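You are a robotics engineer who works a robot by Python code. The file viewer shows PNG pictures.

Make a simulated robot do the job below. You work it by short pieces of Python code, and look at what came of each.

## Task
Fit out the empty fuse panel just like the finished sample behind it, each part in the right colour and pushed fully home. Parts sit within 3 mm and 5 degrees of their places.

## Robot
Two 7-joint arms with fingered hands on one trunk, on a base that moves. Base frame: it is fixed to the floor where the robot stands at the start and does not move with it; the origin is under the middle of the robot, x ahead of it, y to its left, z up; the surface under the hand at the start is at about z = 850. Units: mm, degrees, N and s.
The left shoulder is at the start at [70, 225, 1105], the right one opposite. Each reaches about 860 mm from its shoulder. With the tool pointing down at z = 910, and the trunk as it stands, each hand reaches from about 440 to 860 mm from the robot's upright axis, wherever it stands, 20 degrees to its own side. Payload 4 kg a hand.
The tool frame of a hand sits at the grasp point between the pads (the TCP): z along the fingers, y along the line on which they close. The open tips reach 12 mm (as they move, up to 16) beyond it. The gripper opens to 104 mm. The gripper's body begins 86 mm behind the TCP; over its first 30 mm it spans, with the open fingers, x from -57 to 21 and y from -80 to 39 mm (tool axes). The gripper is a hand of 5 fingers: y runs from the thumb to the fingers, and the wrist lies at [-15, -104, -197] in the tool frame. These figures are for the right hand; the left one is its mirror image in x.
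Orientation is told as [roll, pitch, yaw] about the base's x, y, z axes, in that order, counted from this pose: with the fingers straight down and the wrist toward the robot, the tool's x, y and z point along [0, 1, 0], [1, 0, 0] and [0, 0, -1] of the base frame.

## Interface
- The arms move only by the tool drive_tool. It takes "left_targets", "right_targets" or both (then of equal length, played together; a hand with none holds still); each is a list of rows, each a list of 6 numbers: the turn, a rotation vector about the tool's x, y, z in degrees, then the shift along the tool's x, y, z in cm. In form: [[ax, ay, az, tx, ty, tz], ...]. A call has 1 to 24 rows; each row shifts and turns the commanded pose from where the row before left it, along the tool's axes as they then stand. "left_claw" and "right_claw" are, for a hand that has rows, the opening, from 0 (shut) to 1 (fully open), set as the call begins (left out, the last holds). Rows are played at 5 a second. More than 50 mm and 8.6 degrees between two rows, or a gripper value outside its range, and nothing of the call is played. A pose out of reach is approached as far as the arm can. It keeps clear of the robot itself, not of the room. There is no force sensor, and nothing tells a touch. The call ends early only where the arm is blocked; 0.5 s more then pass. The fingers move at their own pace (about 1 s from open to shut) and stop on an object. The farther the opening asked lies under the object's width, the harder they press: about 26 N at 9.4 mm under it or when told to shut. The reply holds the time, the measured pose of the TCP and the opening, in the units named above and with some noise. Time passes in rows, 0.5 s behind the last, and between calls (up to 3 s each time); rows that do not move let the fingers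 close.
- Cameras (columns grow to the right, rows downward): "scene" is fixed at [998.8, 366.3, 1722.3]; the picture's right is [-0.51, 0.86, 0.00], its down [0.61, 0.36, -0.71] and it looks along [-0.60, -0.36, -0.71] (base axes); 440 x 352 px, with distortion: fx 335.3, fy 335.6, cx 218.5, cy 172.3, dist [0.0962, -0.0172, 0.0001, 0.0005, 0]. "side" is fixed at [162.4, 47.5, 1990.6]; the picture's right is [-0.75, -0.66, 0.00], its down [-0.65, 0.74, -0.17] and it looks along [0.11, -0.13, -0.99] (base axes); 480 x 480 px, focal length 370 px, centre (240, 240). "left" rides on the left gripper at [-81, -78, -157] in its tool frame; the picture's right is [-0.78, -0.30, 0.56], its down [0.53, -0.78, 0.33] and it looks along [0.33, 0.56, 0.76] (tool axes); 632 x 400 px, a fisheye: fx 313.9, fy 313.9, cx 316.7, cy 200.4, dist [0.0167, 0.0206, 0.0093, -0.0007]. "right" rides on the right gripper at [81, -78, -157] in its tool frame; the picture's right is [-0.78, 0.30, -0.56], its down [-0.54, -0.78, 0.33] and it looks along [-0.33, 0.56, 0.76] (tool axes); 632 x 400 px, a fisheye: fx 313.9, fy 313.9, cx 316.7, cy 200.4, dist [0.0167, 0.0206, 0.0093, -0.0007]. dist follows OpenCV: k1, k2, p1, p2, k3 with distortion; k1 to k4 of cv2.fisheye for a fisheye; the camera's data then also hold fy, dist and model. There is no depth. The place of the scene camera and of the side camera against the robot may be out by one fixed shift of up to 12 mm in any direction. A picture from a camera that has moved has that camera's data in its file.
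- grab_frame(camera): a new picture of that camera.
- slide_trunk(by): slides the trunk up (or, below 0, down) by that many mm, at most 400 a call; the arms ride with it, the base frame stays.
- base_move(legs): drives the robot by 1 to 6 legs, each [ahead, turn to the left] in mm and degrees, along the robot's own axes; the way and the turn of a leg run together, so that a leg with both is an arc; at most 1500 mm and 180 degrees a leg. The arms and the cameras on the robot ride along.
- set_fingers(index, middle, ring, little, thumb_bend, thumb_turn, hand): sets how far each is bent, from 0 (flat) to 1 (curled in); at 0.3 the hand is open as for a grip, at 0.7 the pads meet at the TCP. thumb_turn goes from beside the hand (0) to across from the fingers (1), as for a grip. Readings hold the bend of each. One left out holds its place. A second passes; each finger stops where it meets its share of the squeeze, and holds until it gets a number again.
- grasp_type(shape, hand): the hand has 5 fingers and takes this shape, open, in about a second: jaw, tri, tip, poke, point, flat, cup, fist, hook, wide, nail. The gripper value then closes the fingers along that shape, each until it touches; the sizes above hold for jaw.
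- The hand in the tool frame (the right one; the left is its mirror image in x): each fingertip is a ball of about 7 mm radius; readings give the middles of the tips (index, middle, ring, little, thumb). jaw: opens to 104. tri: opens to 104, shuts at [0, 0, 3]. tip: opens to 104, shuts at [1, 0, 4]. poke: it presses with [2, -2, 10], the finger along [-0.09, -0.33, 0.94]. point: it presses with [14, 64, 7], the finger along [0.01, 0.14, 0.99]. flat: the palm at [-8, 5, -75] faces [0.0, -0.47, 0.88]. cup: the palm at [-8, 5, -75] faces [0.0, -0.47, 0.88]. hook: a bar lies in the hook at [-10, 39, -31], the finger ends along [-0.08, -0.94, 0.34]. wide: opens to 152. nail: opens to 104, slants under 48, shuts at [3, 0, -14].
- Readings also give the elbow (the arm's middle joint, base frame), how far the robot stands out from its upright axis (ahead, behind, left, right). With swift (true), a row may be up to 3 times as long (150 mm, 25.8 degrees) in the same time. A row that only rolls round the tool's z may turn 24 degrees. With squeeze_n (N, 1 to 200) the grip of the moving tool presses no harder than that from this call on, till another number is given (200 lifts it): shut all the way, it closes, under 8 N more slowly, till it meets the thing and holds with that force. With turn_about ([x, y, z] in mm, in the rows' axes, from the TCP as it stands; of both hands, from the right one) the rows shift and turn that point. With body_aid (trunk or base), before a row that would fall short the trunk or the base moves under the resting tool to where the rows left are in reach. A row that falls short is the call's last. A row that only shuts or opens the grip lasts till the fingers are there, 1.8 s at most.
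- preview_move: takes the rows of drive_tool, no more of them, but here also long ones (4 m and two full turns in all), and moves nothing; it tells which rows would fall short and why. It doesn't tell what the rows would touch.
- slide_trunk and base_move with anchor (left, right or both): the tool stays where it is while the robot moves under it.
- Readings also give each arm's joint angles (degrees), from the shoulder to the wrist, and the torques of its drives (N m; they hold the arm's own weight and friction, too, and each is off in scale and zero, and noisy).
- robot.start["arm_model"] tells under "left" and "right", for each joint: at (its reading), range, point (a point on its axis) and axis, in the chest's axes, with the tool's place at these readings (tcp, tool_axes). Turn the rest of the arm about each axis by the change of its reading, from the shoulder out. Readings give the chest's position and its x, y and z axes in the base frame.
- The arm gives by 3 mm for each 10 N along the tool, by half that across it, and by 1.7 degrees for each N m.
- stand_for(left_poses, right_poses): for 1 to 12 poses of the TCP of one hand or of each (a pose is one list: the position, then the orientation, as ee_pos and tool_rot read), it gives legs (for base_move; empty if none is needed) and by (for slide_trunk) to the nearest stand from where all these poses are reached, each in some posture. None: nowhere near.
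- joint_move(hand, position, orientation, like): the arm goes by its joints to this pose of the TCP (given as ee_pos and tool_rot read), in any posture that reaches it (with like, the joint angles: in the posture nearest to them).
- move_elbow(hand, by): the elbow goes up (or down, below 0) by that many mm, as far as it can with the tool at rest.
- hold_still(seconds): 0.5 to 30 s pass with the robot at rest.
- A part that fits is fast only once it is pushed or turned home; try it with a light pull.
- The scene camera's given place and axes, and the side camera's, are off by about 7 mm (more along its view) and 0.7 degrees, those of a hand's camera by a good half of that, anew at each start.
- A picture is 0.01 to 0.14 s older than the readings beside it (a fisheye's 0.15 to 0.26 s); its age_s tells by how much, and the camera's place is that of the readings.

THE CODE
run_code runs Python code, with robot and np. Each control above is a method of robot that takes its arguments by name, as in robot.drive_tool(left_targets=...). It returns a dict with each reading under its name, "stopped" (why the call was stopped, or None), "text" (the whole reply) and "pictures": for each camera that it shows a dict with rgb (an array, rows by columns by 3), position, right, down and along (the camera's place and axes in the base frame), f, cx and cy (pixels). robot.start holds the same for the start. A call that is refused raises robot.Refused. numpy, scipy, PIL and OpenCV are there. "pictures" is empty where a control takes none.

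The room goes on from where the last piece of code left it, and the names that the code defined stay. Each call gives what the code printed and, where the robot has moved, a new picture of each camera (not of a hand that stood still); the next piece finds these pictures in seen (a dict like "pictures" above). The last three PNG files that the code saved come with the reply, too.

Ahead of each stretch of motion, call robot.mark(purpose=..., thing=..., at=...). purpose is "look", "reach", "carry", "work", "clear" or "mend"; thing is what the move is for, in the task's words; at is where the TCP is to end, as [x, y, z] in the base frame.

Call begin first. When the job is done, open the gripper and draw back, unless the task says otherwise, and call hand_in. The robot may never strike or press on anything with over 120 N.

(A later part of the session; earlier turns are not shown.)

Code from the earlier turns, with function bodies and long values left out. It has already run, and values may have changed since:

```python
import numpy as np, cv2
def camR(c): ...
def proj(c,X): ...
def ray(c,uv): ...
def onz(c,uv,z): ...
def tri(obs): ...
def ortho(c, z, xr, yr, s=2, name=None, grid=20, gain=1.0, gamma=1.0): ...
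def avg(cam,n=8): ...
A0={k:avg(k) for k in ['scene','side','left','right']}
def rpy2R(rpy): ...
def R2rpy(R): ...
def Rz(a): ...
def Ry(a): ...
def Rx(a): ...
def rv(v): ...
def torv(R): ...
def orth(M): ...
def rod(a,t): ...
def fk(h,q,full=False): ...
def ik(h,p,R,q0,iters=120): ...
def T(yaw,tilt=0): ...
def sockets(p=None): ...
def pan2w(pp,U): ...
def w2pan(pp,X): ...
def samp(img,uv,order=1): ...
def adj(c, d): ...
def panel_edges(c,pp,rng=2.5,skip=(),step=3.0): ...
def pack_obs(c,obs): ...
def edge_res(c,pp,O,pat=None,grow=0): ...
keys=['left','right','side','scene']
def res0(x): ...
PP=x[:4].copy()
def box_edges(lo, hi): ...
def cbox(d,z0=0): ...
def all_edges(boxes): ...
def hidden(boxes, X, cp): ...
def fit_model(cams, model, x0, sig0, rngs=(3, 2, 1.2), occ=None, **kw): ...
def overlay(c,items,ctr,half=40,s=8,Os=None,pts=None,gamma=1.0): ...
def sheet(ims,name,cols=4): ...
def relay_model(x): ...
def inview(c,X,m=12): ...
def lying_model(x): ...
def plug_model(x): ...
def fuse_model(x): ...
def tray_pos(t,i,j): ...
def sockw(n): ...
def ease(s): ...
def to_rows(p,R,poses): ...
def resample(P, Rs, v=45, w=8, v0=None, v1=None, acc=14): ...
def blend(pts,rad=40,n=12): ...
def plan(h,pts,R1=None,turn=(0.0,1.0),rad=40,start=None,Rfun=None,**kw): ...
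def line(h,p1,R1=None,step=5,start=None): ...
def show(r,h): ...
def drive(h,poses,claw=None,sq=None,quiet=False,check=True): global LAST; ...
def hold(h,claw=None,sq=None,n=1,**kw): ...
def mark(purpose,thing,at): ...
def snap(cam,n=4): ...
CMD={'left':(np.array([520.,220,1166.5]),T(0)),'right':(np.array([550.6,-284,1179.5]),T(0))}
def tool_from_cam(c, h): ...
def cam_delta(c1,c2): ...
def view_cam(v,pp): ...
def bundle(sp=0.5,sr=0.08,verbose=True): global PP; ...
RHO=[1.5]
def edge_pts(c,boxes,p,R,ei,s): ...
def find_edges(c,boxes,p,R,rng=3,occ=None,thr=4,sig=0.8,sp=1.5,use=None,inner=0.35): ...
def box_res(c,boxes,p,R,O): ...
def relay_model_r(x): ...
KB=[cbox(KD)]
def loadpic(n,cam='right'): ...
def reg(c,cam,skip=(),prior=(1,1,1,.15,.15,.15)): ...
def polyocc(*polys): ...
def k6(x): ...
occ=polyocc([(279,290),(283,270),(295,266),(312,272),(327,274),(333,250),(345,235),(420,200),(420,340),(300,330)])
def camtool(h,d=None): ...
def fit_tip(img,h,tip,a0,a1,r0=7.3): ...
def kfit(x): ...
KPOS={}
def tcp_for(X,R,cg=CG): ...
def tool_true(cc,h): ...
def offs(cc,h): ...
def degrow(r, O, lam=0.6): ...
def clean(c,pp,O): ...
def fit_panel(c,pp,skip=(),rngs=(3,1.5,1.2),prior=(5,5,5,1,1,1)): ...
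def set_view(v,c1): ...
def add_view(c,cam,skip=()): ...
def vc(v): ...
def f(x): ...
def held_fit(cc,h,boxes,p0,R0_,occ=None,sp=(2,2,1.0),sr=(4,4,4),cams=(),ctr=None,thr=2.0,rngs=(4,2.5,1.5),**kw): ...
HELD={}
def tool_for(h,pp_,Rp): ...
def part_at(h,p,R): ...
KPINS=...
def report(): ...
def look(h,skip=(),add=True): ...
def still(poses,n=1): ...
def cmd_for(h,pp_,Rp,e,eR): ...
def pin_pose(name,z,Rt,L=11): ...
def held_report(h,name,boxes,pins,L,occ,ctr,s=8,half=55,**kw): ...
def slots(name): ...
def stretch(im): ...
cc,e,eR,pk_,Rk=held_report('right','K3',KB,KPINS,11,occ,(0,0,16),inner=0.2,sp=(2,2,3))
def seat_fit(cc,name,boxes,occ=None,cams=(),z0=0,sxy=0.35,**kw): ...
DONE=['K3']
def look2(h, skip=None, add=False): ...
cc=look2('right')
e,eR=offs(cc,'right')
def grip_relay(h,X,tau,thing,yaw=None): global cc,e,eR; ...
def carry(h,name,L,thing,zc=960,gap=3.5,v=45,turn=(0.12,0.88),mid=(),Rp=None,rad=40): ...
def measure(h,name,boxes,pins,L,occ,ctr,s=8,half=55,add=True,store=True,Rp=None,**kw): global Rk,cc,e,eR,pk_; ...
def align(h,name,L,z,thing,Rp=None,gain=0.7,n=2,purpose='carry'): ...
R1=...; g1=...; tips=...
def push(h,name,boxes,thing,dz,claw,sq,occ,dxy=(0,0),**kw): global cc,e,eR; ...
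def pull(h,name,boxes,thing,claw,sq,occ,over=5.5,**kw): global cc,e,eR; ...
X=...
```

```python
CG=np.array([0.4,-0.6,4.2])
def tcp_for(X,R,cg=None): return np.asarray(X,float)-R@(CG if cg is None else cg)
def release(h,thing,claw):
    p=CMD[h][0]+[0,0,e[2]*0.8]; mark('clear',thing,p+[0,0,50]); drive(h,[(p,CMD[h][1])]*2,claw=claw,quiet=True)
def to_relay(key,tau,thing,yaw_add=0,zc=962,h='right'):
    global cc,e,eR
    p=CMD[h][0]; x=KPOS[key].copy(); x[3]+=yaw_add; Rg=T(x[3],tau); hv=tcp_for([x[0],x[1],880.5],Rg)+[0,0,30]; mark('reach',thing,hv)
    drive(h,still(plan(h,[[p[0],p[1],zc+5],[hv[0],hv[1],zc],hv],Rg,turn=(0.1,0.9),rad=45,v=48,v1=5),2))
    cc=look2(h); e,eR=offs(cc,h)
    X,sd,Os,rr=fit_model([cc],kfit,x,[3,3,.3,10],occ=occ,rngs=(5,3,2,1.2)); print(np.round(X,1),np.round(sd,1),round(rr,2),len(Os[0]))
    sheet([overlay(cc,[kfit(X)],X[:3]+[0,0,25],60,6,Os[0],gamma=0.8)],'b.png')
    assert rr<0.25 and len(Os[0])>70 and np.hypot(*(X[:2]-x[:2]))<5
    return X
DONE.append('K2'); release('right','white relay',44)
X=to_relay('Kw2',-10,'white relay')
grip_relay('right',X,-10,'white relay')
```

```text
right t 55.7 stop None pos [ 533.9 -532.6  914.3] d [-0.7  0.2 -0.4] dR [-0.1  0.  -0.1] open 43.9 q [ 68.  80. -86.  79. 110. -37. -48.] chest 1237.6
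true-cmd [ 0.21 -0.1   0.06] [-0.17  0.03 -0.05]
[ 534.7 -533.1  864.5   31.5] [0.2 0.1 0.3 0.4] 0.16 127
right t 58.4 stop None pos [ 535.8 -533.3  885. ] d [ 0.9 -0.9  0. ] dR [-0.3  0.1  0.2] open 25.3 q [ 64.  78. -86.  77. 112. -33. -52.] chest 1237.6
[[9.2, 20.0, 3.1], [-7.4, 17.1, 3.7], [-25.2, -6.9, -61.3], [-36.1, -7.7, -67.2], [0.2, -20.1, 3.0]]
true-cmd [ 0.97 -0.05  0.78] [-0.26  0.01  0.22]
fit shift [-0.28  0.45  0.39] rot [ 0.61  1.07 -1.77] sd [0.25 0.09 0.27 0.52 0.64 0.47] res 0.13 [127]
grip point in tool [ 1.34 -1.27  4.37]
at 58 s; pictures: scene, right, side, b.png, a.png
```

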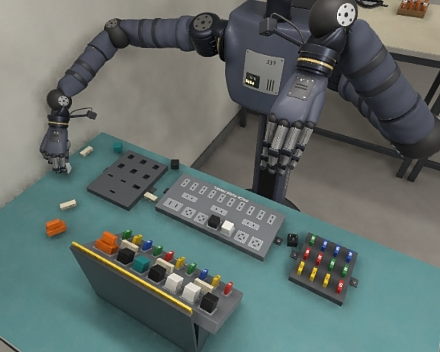

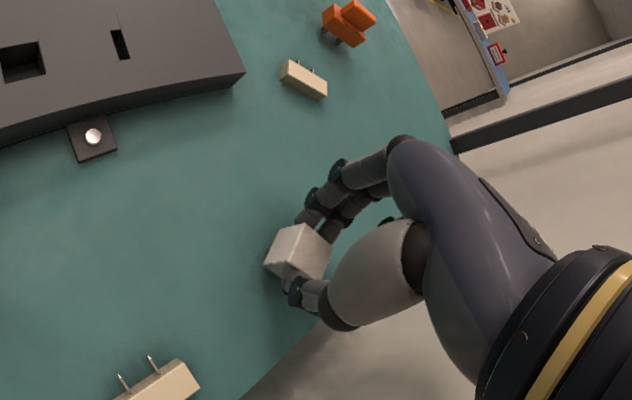

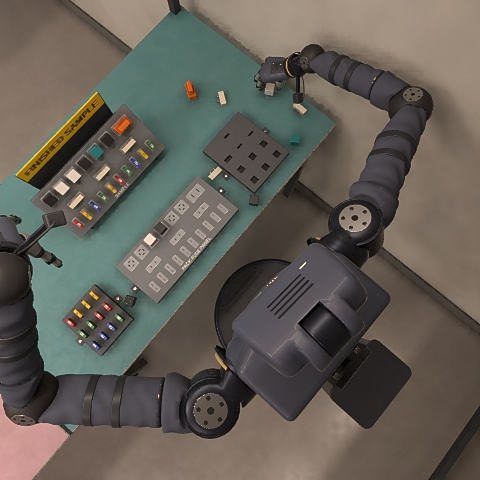

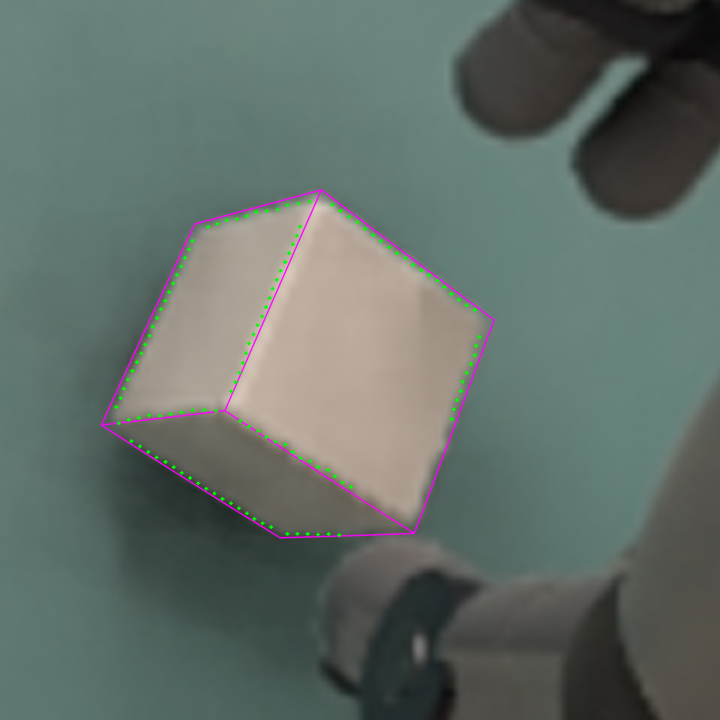

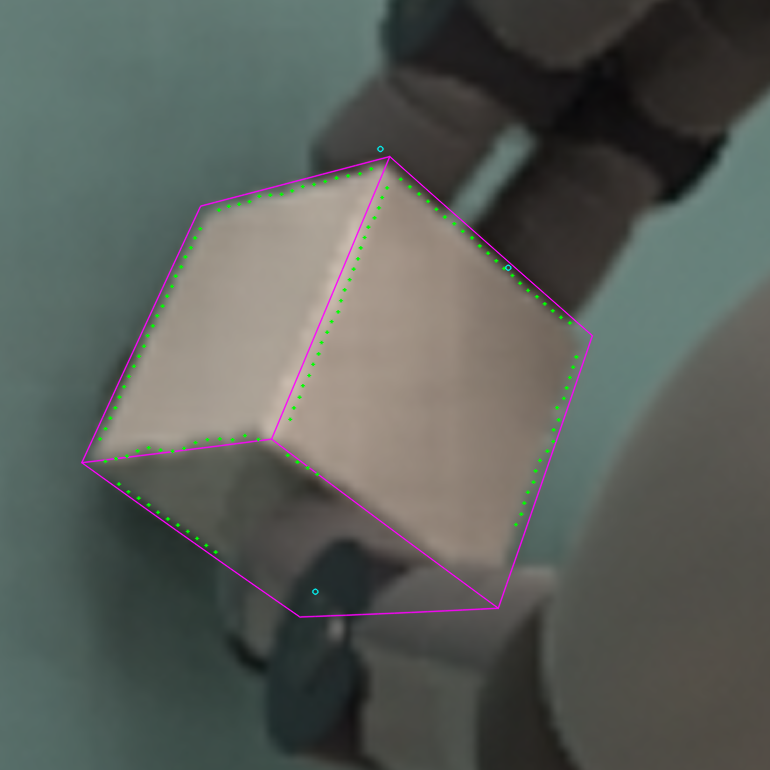

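```python
VW2=cc
def insert(h,name,boxes,pins,L,occ,ctr,thing,depth=7.5,tol=0.6,Rp=None,**kw):
    m=lambda add,**k: measure(h,name,boxes,pins,L,occ,ctr,add=add,Rp=Rp,**{**kw,**k})
    tips=m(True,sp=(1,1,.5),sr=(1.5,1.5,1.5))
    for i in range(3):
        if np.hypot(*tips[:2])<tol: break
        g1,R1=align(h,name,L,max(1.0,tips[2]-2),thing,Rp); drive(h,still([(g1,R1)],2),quiet=True)
        tips=m(False,sp=(1,1,.4),sr=(1,1,1))
    g1,R1=align(h,name,L,0.5,thing,Rp,purpose='work'); mark('work',thing,g1+[0,0,-depth])
    r=drive(h,still([(g1,R1)]+line(h,g1+[0,0,-depth],R1,step=2.6,start=(g1,R1)),1)); print(r[h+'_joint torques'])
    return m(False,sp=(1,1,1.5),sr=(2,2,2),store=False)
r=carry('right','K1',11,'white relay')
tips=insert('right','K1',KB,KPINS,11,occ,(0,0,16),'white relay',inner=0.2)
```

```text
right t 63.2 stop None pos [478.2 133.5 913.2] d [ 0.4  0.8 -0.5] dR [-0.1  0.  -0.1] open 24.6 q [ 70.  -8. -93.  86.  33. -98.  85.] chest 1233.2
true-cmd [ 0.53 -0.98  0.77] [-0.17  0.07  0.14]
fit shift [ 0.14 -0.4  -0.33] rot [0.4  0.85 0.81] sd [0.21 0.21 0.29 0.54 0.63 0.46] res 0.11 [127]
part vs socket [ 0.36 -1.47 15.24] [0.22 0.91 0.92] pin tips [ 0.18 -1.42  4.24]
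true-cmd [ 0.5  -0.46  1.22] [-0.2   0.04  0.3 ]
fit shift [ 0.03 -0.04 -0.07] rot [ 0.15  0.02 -0.11] sd [0.18 0.18 0.25 0.5  0.55 0.43] res 0.11 [126]
part vs socket [ 0.06  0.49 13.62] [0.19 0.27 0.33] pin tips [0.   0.52 2.62]
right t 65.2 stop None pos [477.  135.  905.5] d [-0.2  1.3  3.4] dR [0.1 0.1 0. ] open 24.6 q [ 69.  -8. -94.  85.  32. -98.  86.] chest 1234.2
[12.05, -2.06, 4.7, 1.04, -0.25, -0.19, -0.12]
true-cmd [ 0.51 -0.15  3.79] [0.06 0.15 0.07]
fit shift [ 0.16 -0.17  0.43] rot [1.5  1.   0.87] sd [0.22 0.22 0.3  0.56 0.6  0.47] res 0.08 [128]
part vs socket [-0.14  0.64  7.  ] [1.82 1.19 0.73] pin tips [-0.38  0.99 -3.99]
at 65 s; pictures: scene, right, side, a.png
```

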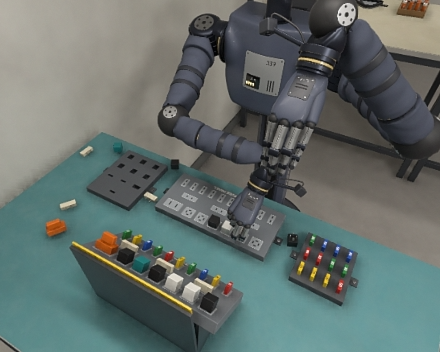

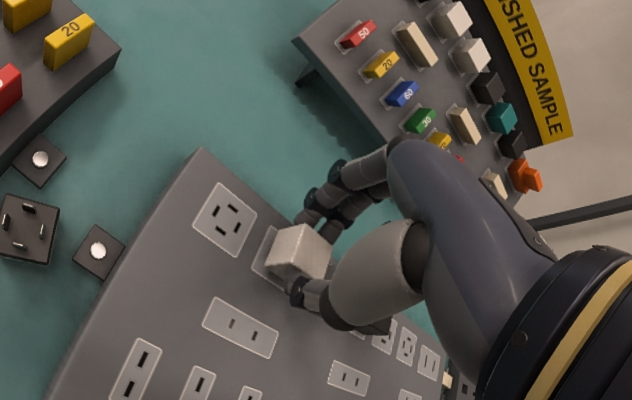

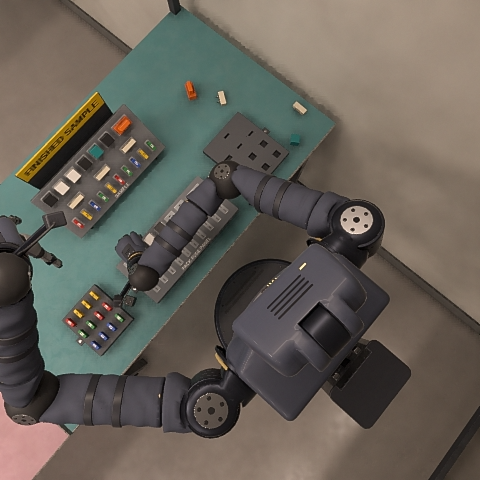

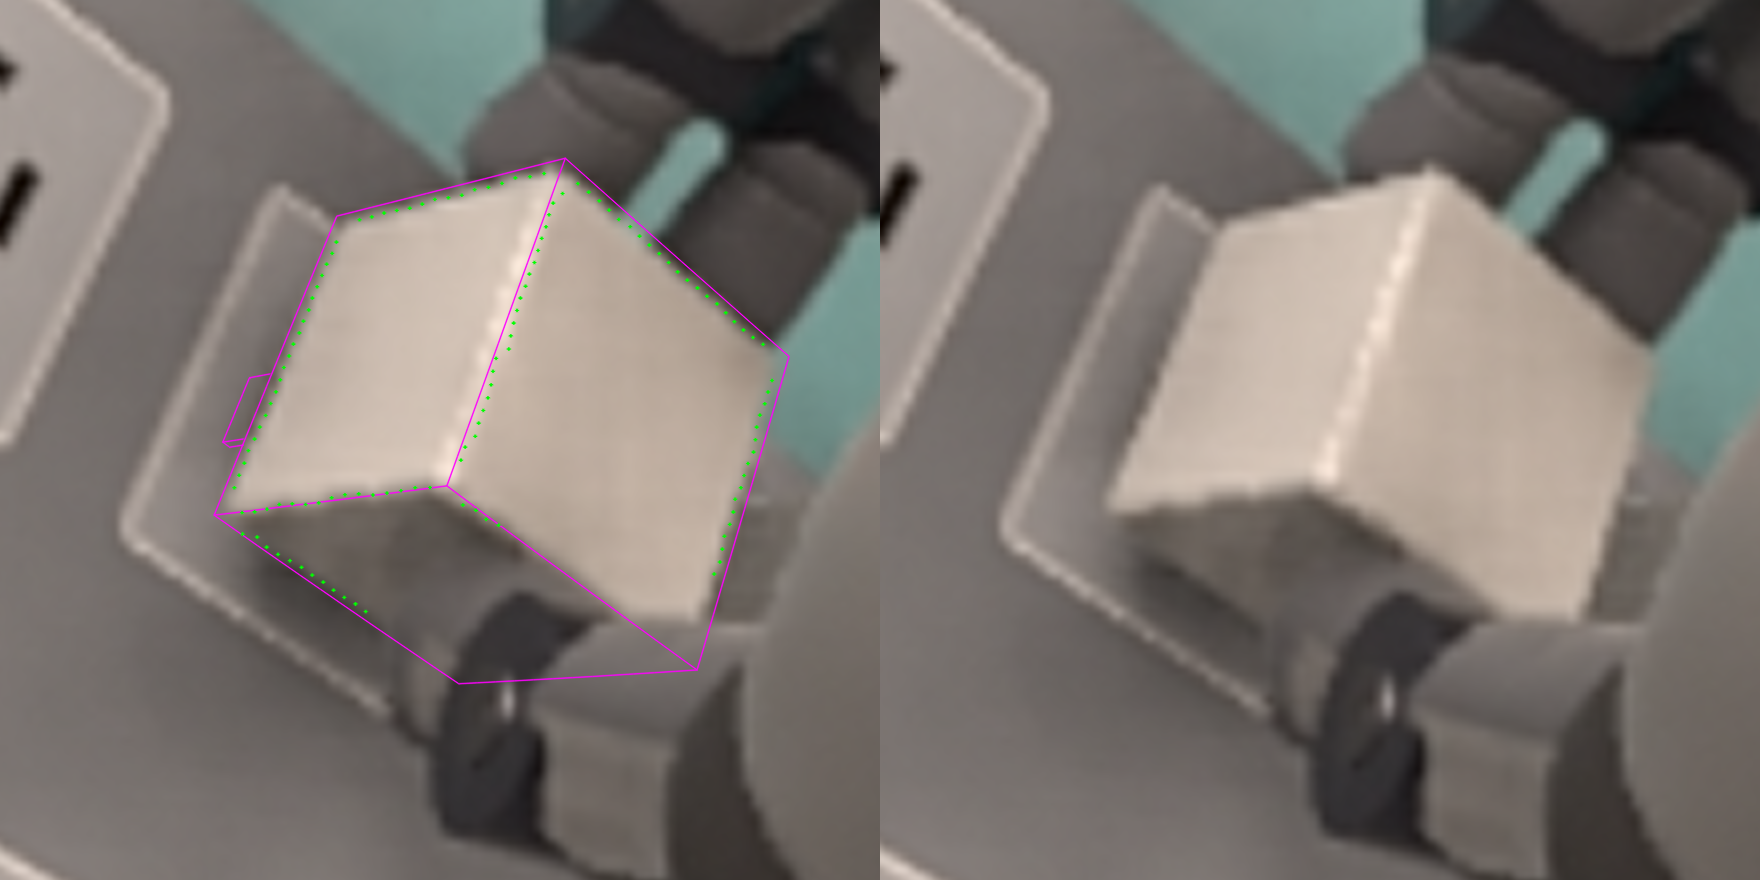

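```python
X=push('right','K1',KB,'white relay',16.5,17,22,occ,dxy=(0.0,-0.4))
if X[2]<0.7: X=pull('right','K1',KB,'white relay',21,10,occ)
VK1=cc
```

```text
right t 66.8 stop None pos [477.4 136.6 896.9] d [ 0.2  3.3 11.3] dR [ 0.3 -0.3 -0.1] open 23.2 q [ 66.  -9. -93.  84.  28. -98.  85.] chest 1234.8
[4.51, -1.35, 0.56, 0.07, 1.79, 0.33, -0.12]
true-cmd [ 0.32  0.97 12.09] [ 0.27 -0.28  0.02]
seat K1 [0.13 0.38 0.11 0.54] sd [0.24 0.21 0.34 0.45] res 0.11 [107]
right t 68.3 stop None pos [477.8 133.8 902.8] d [ 0.6  0.5 -0.4] dR [0.  0.1 0. ] open 22.5 q [ 67.  -8. -92.  84.  29. -99.  84.] chest 1234.8
[16.96, -4.59, 7.09, 2.5, -1.38, -0.4, -0.06]
true-cmd [ 0.55  0.08 -0.74] [-0.1   0.29  0.07]
seat K1 [ 0.01  0.37  0.22 -0.09] sd [0.19 0.18 0.27 0.42] res 0.1 [123]
at 68 s; pictures: scene, right, side, a.png, b.png
```

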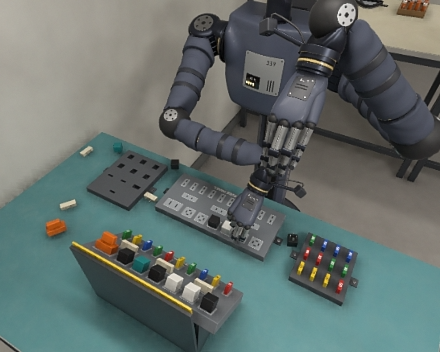

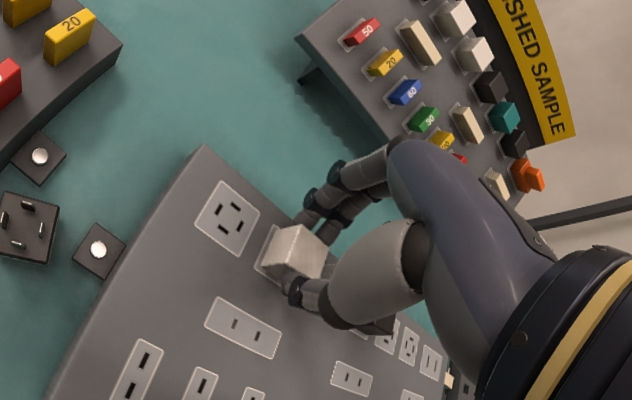

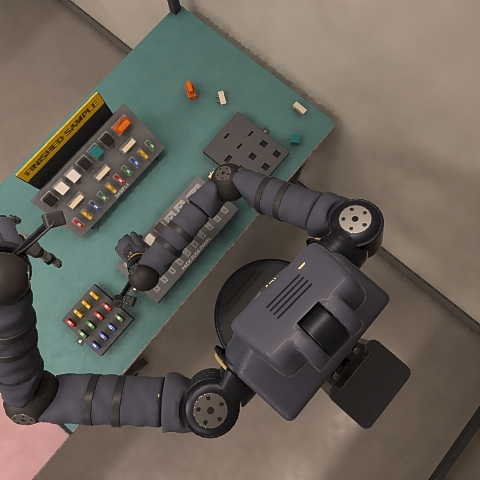

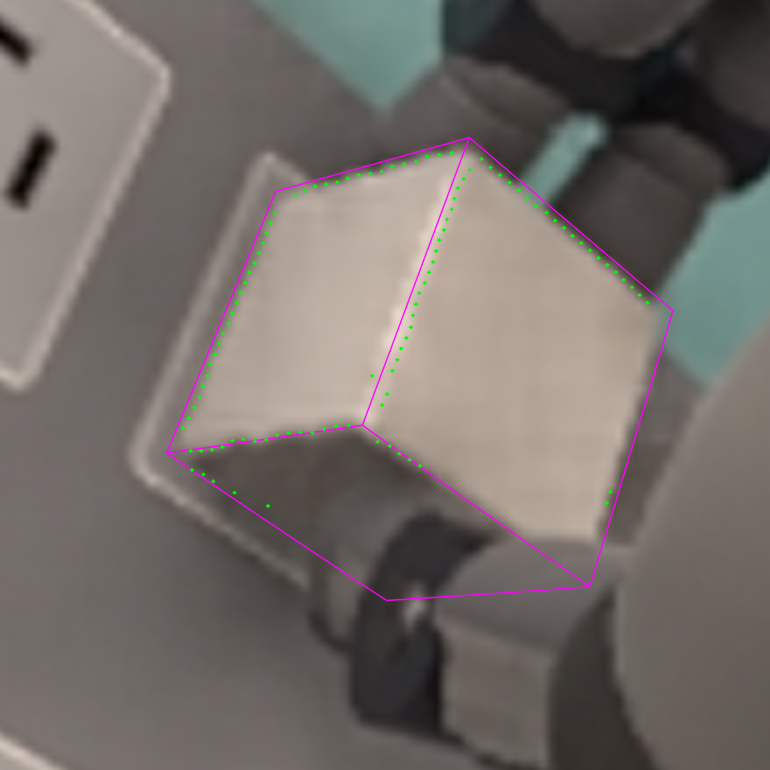

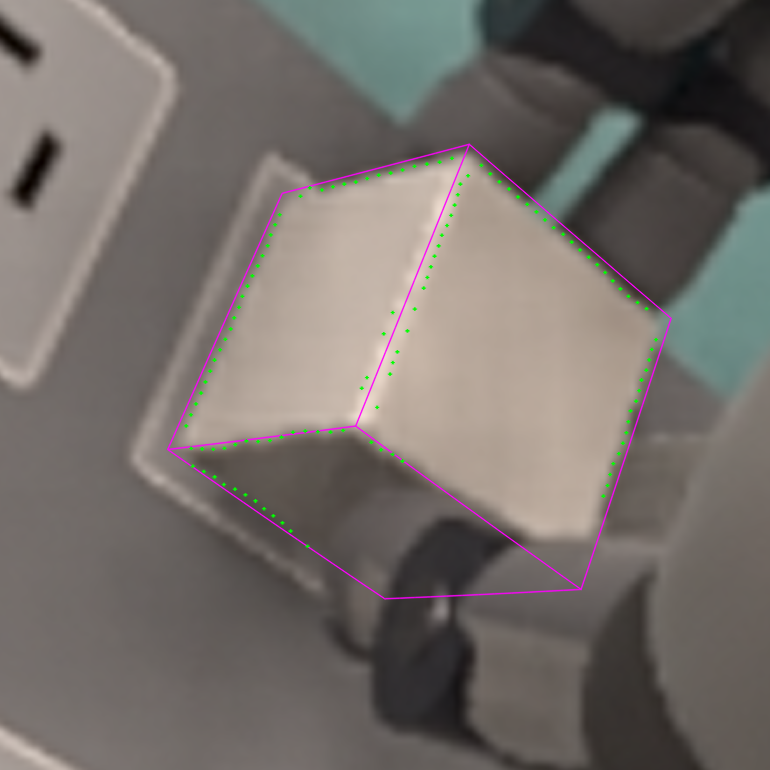

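```python
DONE.append('K1'); release('right','white relay',44)
CG=np.array([0.2,-0.8,4.2])
X=to_relay('Kt',-10,'teal relay')
grip_relay('right',X,-10,'teal relay')
```

```text
right t 74.0 stop None pos [ 356.5 -451.2  913.8] d [-2.3  1.3 -0.9] dR [ 0.1 -0.1  0.3] open 42.4 q [ 65. 108. -96. 121.  89. -23. -28.] chest 1232.7
true-cmd [-1.93  0.66  0.37] [ 0.11 -0.12  0.23]
[ 357.8 -453.7  864.1   33.6] [0.2 0.1 0.3 0.5] 0.15 124
right t 76.8 stop None pos [ 359.8 -453.4  884.3] d [-0.3  0.1  0.1] dR [ 0.2 -0.2  0.4] open 25.7 q [ 63. 104. -99. 118.  86. -18. -27.] chest 1232.6
[[9.7, 18.7, 4.2], [-6.9, 20.4, 2.7], [-24.6, -7.5, -60.3], [-36.2, -7.9, -66.7], [-0.4, -19.6, 2.5]]
true-cmd [-0.71 -0.29  0.58] [ 0.16 -0.19  0.38]
fit shift [ 0.95 -0.12 -0.07] rot [-2.06  0.43  1.51] sd [0.3  0.1  0.3  0.61 0.72 0.59] res 0.1 [127]
grip point in tool [ 1.08 -0.57  4.34]
at 77 s; pictures: scene, right, side, b.png, a.png
```

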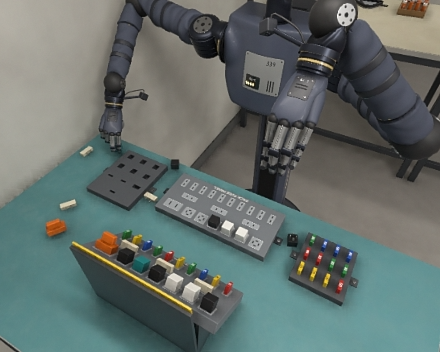

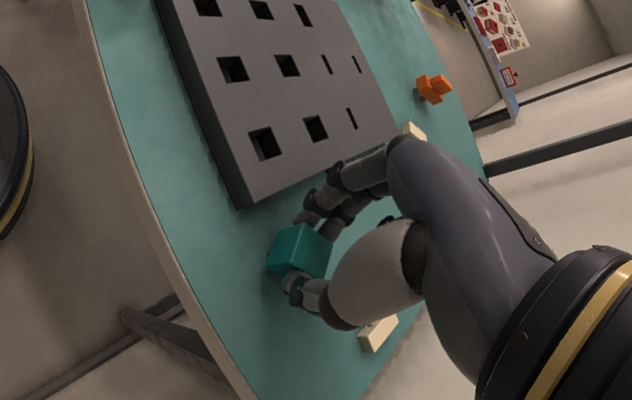

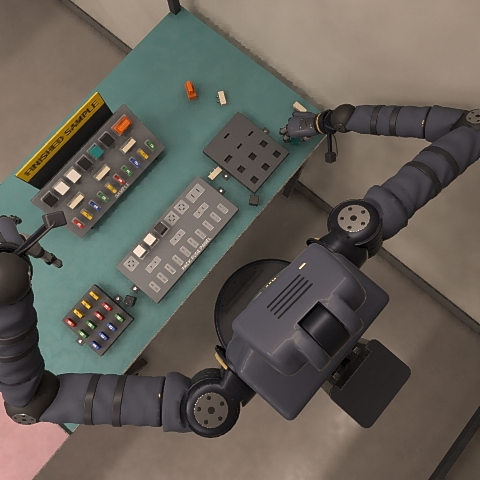

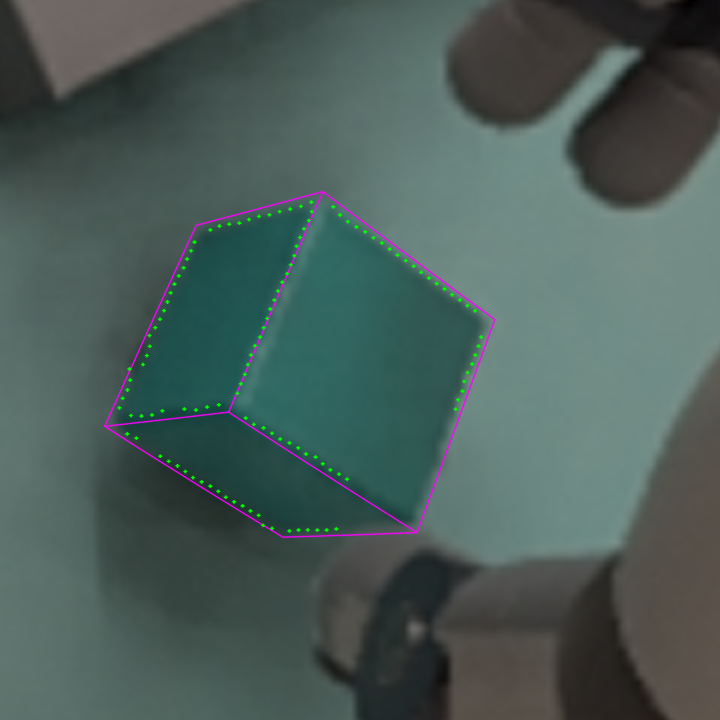

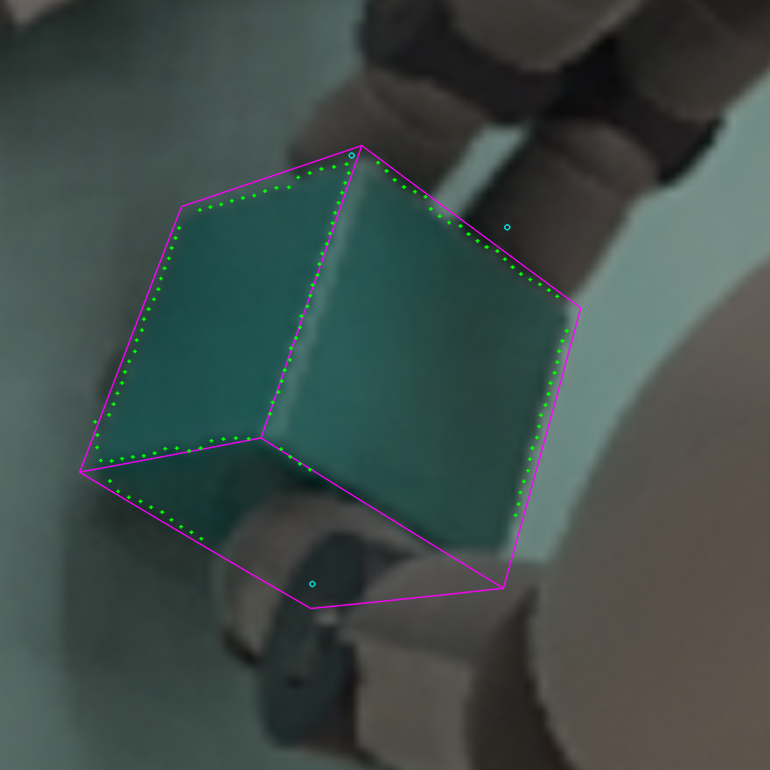

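```python
VKT=cc
r=carry('right','K4',11,'teal relay',zc=950)
tips=insert('right','K4',KB,KPINS,11,occ,(0,0,16),'teal relay',inner=0.2)
```

```text
right t 80.6 stop None pos [479.3  -7.  912.4] d [-0.8 -1.8 -0.9] dR [-0.  -0.   0.3] open 24.7 q [ 69.  17. -92. 110.  30. -98.  88.] chest 1233.2
true-cmd [-0.13 -0.26  0.61] [0.04 0.05 0.42]
fit shift [ 0.09 -0.26 -0.54] rot [ 0.87 -0.26 -0.38] sd [0.21 0.22 0.3  0.61 0.66 0.49] res 0.16 [124]
part vs socket [-0.29 -0.04 14.68] [ 0.9  -0.21  0.  ] pin tips [-0.25  0.14  3.68]
right t 81.7 stop None pos [480.5  -4.9 904. ] d [0.1 0.1 1.4] dR [ 0.  -0.1 -0.2] open 24.8 q [ 68.  16. -93. 108.  29. -98.  88.] chest 1235.4
[12.48, -0.65, 4.84, 1.2, -0.39, -0.08, -0.09]
true-cmd [ 0.34 -0.05  4.24] [ 0.05 -0.03 -0.12]
fit shift [ 0.04 -0.39  0.2 ] rot [0.84 0.95 0.81] sd [0.26 0.27 0.38 0.61 0.77 0.53] res 0.14 [126]
part vs socket [0.26 0.   7.83] [1.12 0.81 0.27] pin tips [ 0.11  0.22 -3.17]
at 82 s; pictures: scene, right, side, a.png
```

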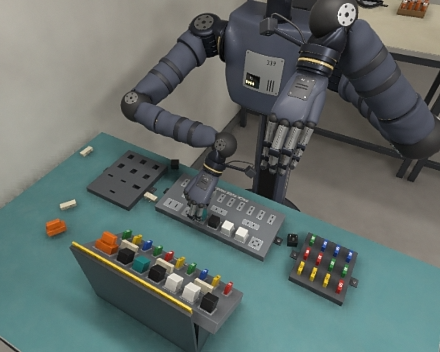

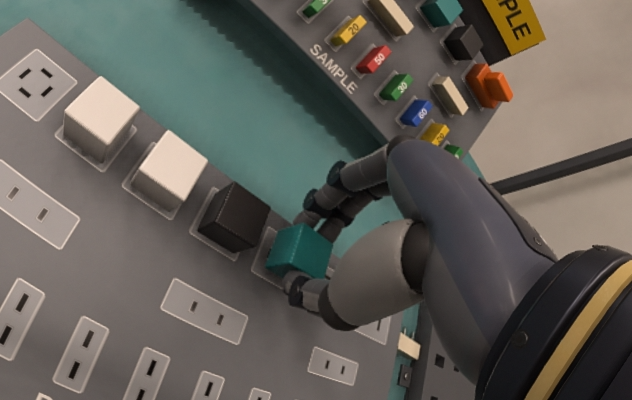

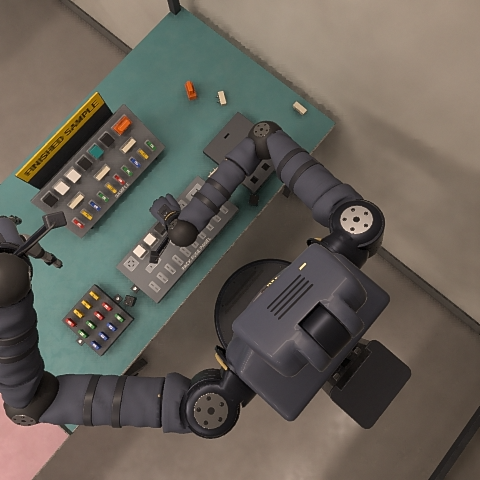

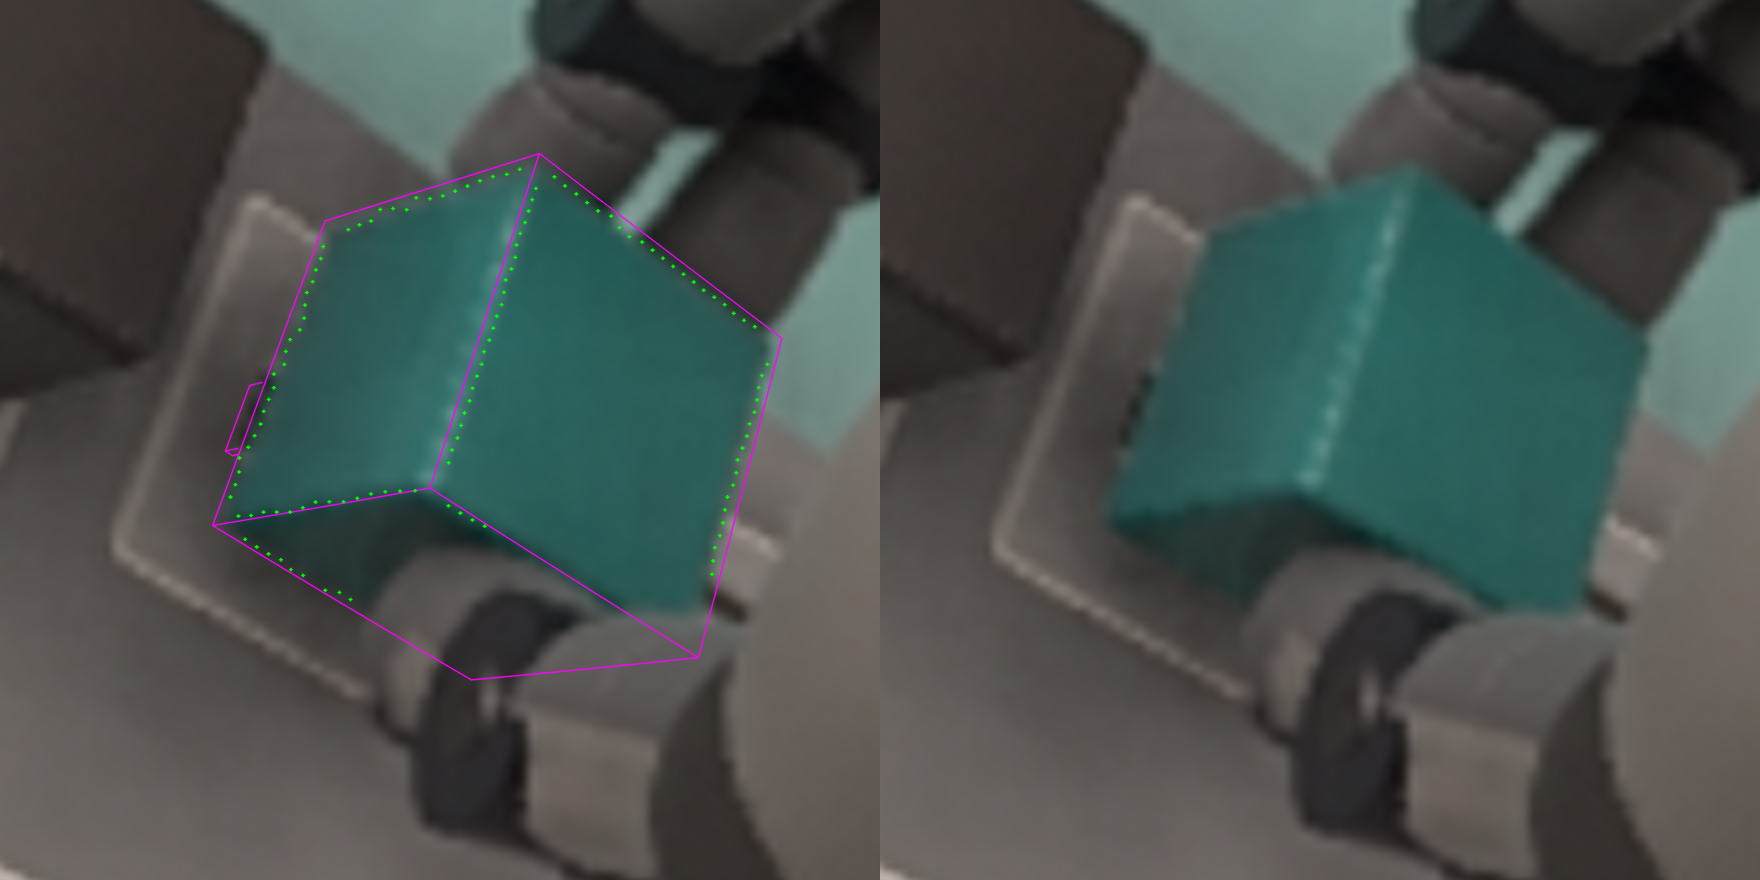

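```python
X=push('right','K4',KB,'teal relay',17.2,17,22,occ)
if X[2]<0.7: X=pull('right','K4',KB,'teal relay',21,10,occ)
C0={k:reg(A0[k],k,prior=(3,3,3,.3,.3,.3)) for k in keys}
RHO[0]=0.3
def tray_m(x): return [cbox((x[4],x[5],x[6]),-x[6])],np.array(x[:3]),Rz(x[3])
X,sd,Os,rr=fit_model([C0['right'],C0['side'],C0['scene'],VKT],tray_m,[452,-322,875,1.2,212,176,22],[5,5,4,1,5,5,3],rngs=(5,3,2),sp=5); print(np.round(X,1),np.round(sd,1),rr); TR=X
RHO[0]=1.8
print([np.round(np.array(X[:3])+Rz(X[3])@[a*X[4]/2,b*X[5]/2,0],1) for a in (-1,1) for b in (-1,1)])
```

```text
right t 83.3 stop None pos [479.8  -4.2 896.5] d [-0.6  0.8 11.1] dR [ 0.1 -0.6 -0.4] open 23.6 q [ 68.  16. -94. 108.  28. -97.  89.] chest 1235.4
[5.55, -0.69, 0.5, 0.27, 1.4, 0.6, -0.11]
true-cmd [ 0.26  0.9  11.78] [ 0.2  -0.54 -0.21]
seat K4 [0.09 0.27 0.2  0.85] sd [0.2  0.19 0.33 0.46] res 0.15 [111]
right t 84.8 stop None pos [480.8  -4.4 902. ] d [ 0.4  0.6 -0.7] dR [-0.2  0.1 -0.2] open 22.1 q [ 68.  16. -93. 108.  29. -98.  88.] chest 1235.8
[16.9, -1.05, 7.49, 2.97, -1.34, -0.35, -0.06]
true-cmd [ 0.5   0.03 -0.88] [-0.04  0.17 -0.07]
seat K4 [ 0.15  0.18 -0.09  0.49] sd [0.16 0.18 0.27 0.41] res 0.14 [125]
[ 452.6 -323.4  873.     1.3  216.1  174.1   22.5] [0.2 0.1 0.2 0.1 0.3 0.2 0.3] 0.12595412562106037
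[array([ 346.4, -412.8,  873. ]), array([ 342.6, -238.7,  873. ]), array([ 562.5, -408. ,  873. ]), array([ 558.7, -234. ,  873. ])]
at 85 s; pictures: scene, right, side, a.png, b.png
```

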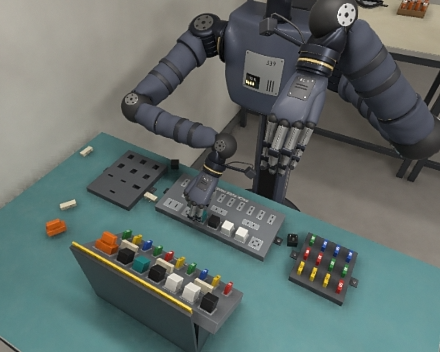

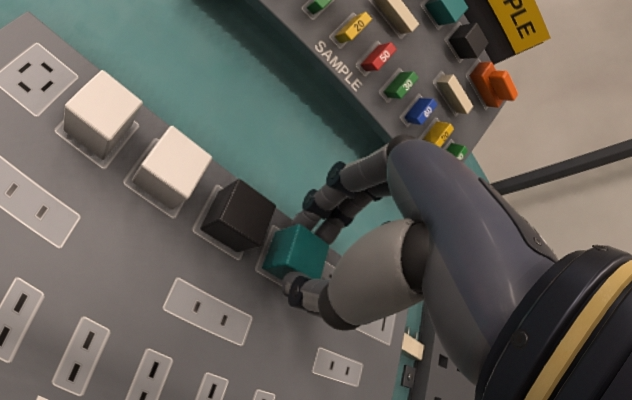

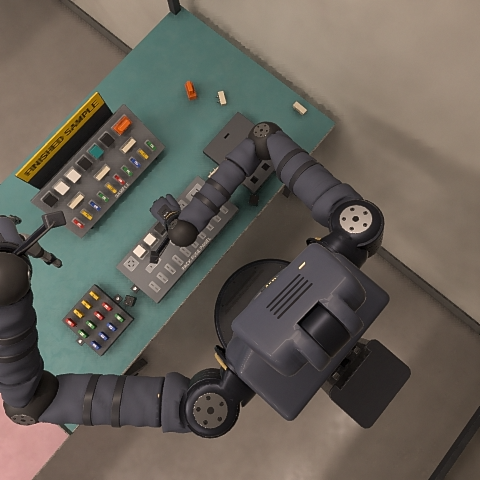

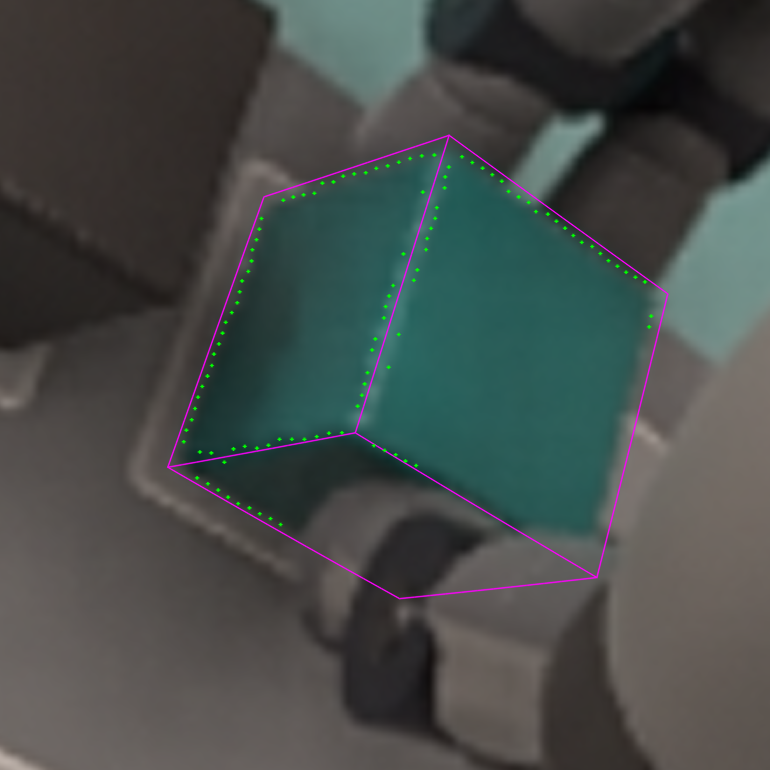

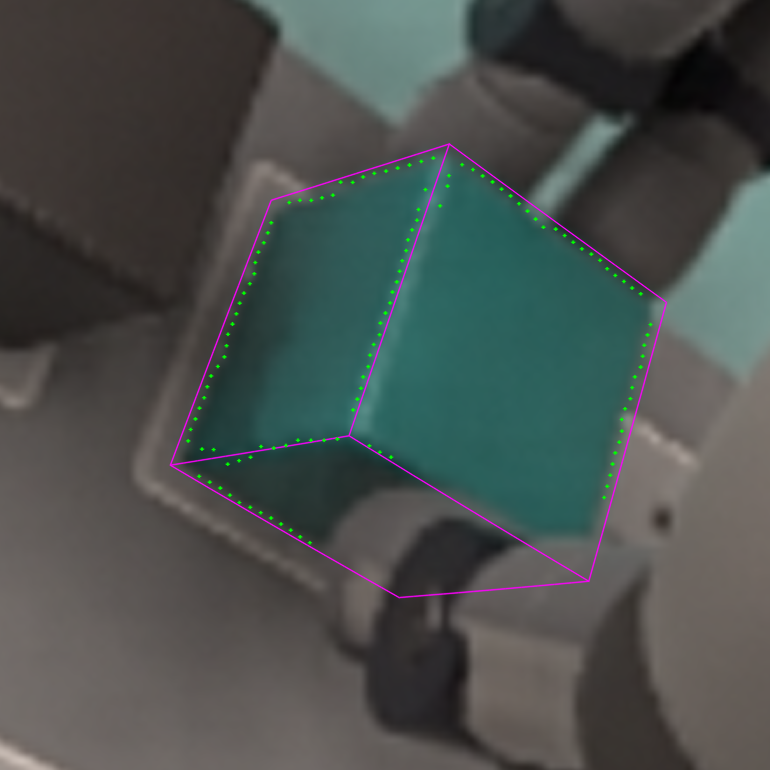

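```python
DONE.append('K4'); release('right','teal relay',42)
X=to_relay('Kc',-10,'black relay',yaw_add=90,zc=950)
```

```text
right t 91.2 stop None pos [ 323.7 -214.9  915. ] d [-0.1  0.2  0.3] dR [0.2 0.1 0.2] open 40.2 q [  82.   74. -106.  125.  113.  -55.  -91.] chest 1234.2
true-cmd [-0.68  1.21  1.08] [0.29 0.12 0.22]
[ 326.  -215.6  864.2  120.3] [0.1 0.2 0.3 0.5] 0.19 125
at 91 s; pictures: scene, right, side, b.png
```

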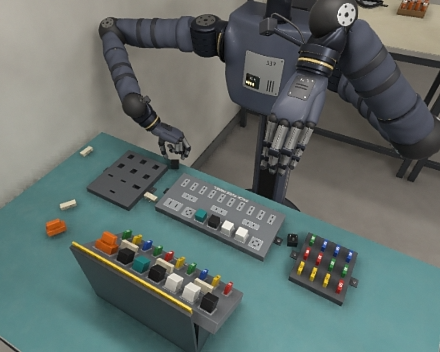

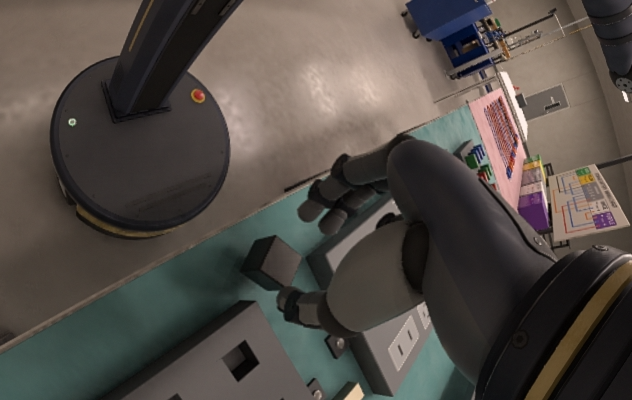

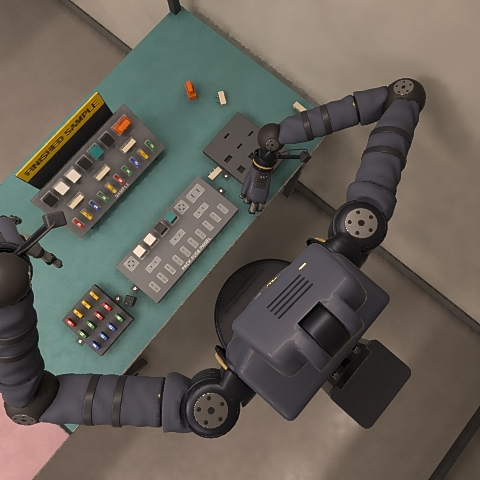

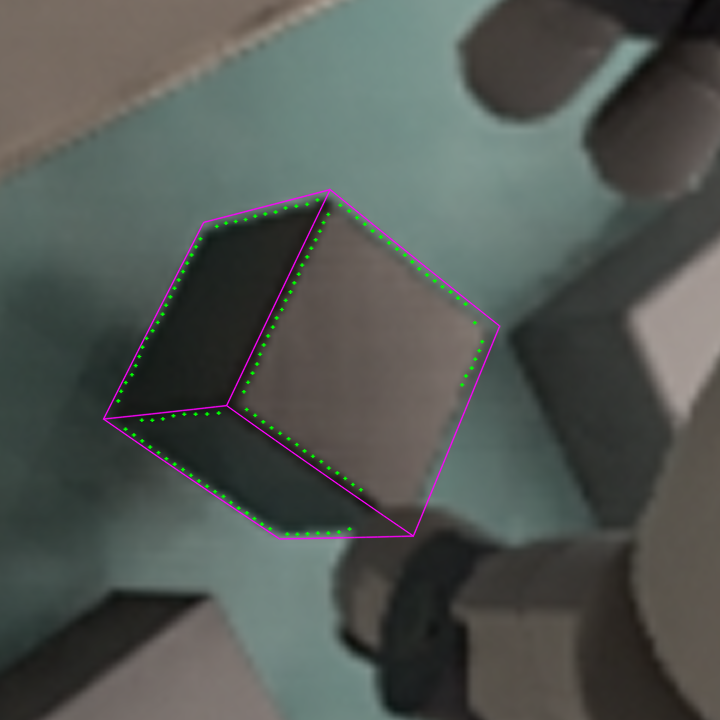

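```python
CG=np.array([0.2,-0.8,5.6])
grip_relay('right',X,-10,'black relay')
CG=np.array([0.2,-0.8,4.2])
```

```text
right t 93.8 stop None pos [ 324.9 -217.1  885. ] d [-0.7 -0.6 -0. ] dR [-0.   0.1  0.1] open 23.3 q [  78.   73. -108.  123.  110.  -50.  -90.] chest 1234.2
[[9.0, 19.4, 4.0], [-9.2, 18.2, 3.9], [-24.5, -7.5, -60.7], [-35.9, -8.1, -67.5], [-0.2, -20.8, 3.3]]
true-cmd [-0.81  0.41  0.75] [0.12 0.11 0.09]
fit shift [ 0.71 -0.37 -0.59] rot [-0.86  0.95 -2.12] sd [0.11 0.27 0.28 0.75 0.61 0.64] res 0.19 [116]
grip point in tool [-0.7  -0.84  6.02]
at 94 s; pictures: scene, right, side, a.png
```

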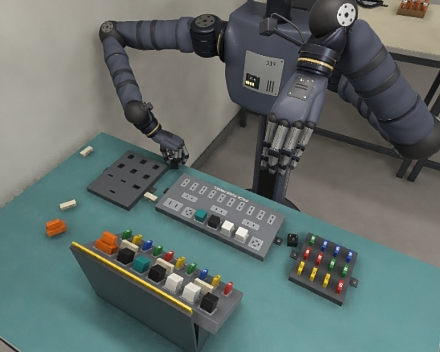

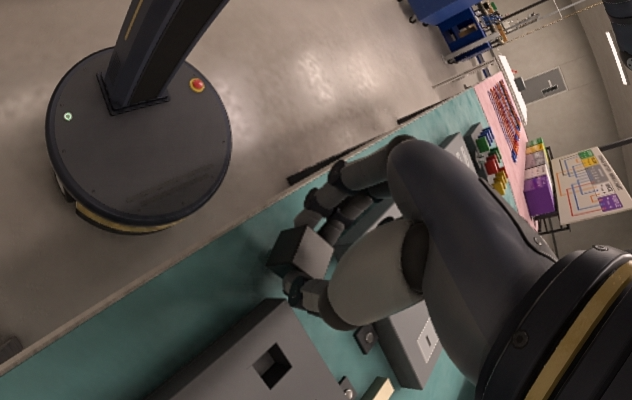

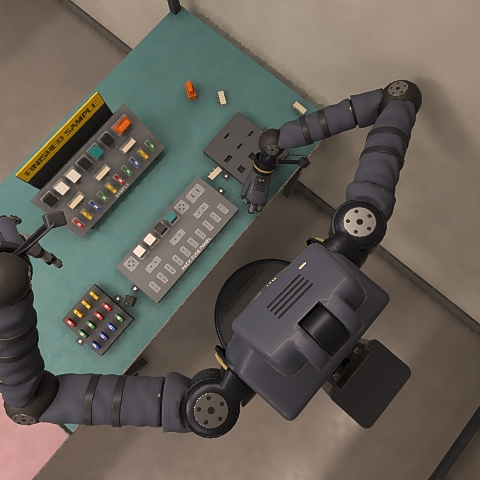

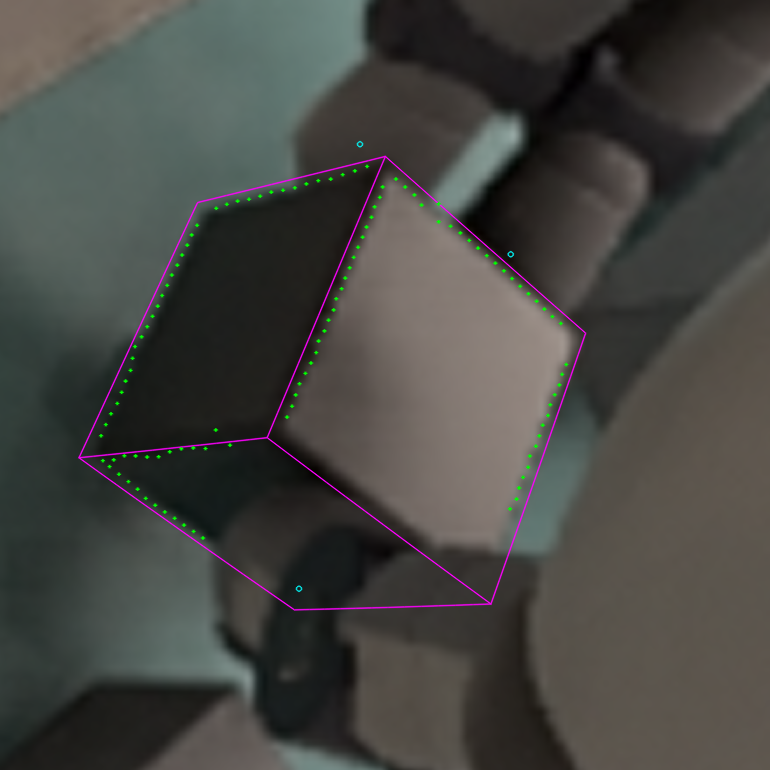

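```python
r=carry('right','K5',11,'black relay',zc=945,turn=(0.22,0.9),rad=25)
tips=insert('right','K5',KB,KPINS,11,occ,(0,0,16),'black relay',inner=0.2)
```

```text
right t 98.6 stop None pos [482.8 -48.8 913.7] d [ 1.1  0.3 -0.8] dR [-0.   0.1  0.1] open 24.7 q [ 72.  24. -94. 114.  32. -95.  84.] chest 1235.1
true-cmd [ 0.86 -0.16  0.03] [-0.03  0.06  0.1 ]
fit shift [-0.28 -0.36  0.11] rot [-0.21  1.53  0.28] sd [0.21 0.22 0.3  0.63 0.73 0.57] res 0.14 [117]
part vs socket [ 0.3  -0.53 14.51] [-0.24  1.59  0.39] pin tips [-0.01 -0.58  3.51]
right t 99.7 stop None pos [482.  -46.9 907.3] d [1.  1.7 3.3] dR [ 0.1 -0.3  0. ] open 25.0 q [ 71.  24. -95. 114.  30. -94.  85.] chest 1235.8
[11.87, -0.13, 4.7, 1.1, -0.27, -0.09, -0.12]
true-cmd [1.04 0.43 4.02] [ 0.06 -0.21  0.11]
fit shift [ 0.28 -0.46  0.  ] rot [-0.79  0.98  0.21] sd [0.29 0.29 0.4  0.64 0.84 0.6 ] res 0.13 [112]
part vs socket [ 0.38 -0.05  7.99] [-0.77  1.19  0.33] pin tips [ 0.15 -0.2  -3.01]
at 100 s; pictures: scene, right, side, a.png
```

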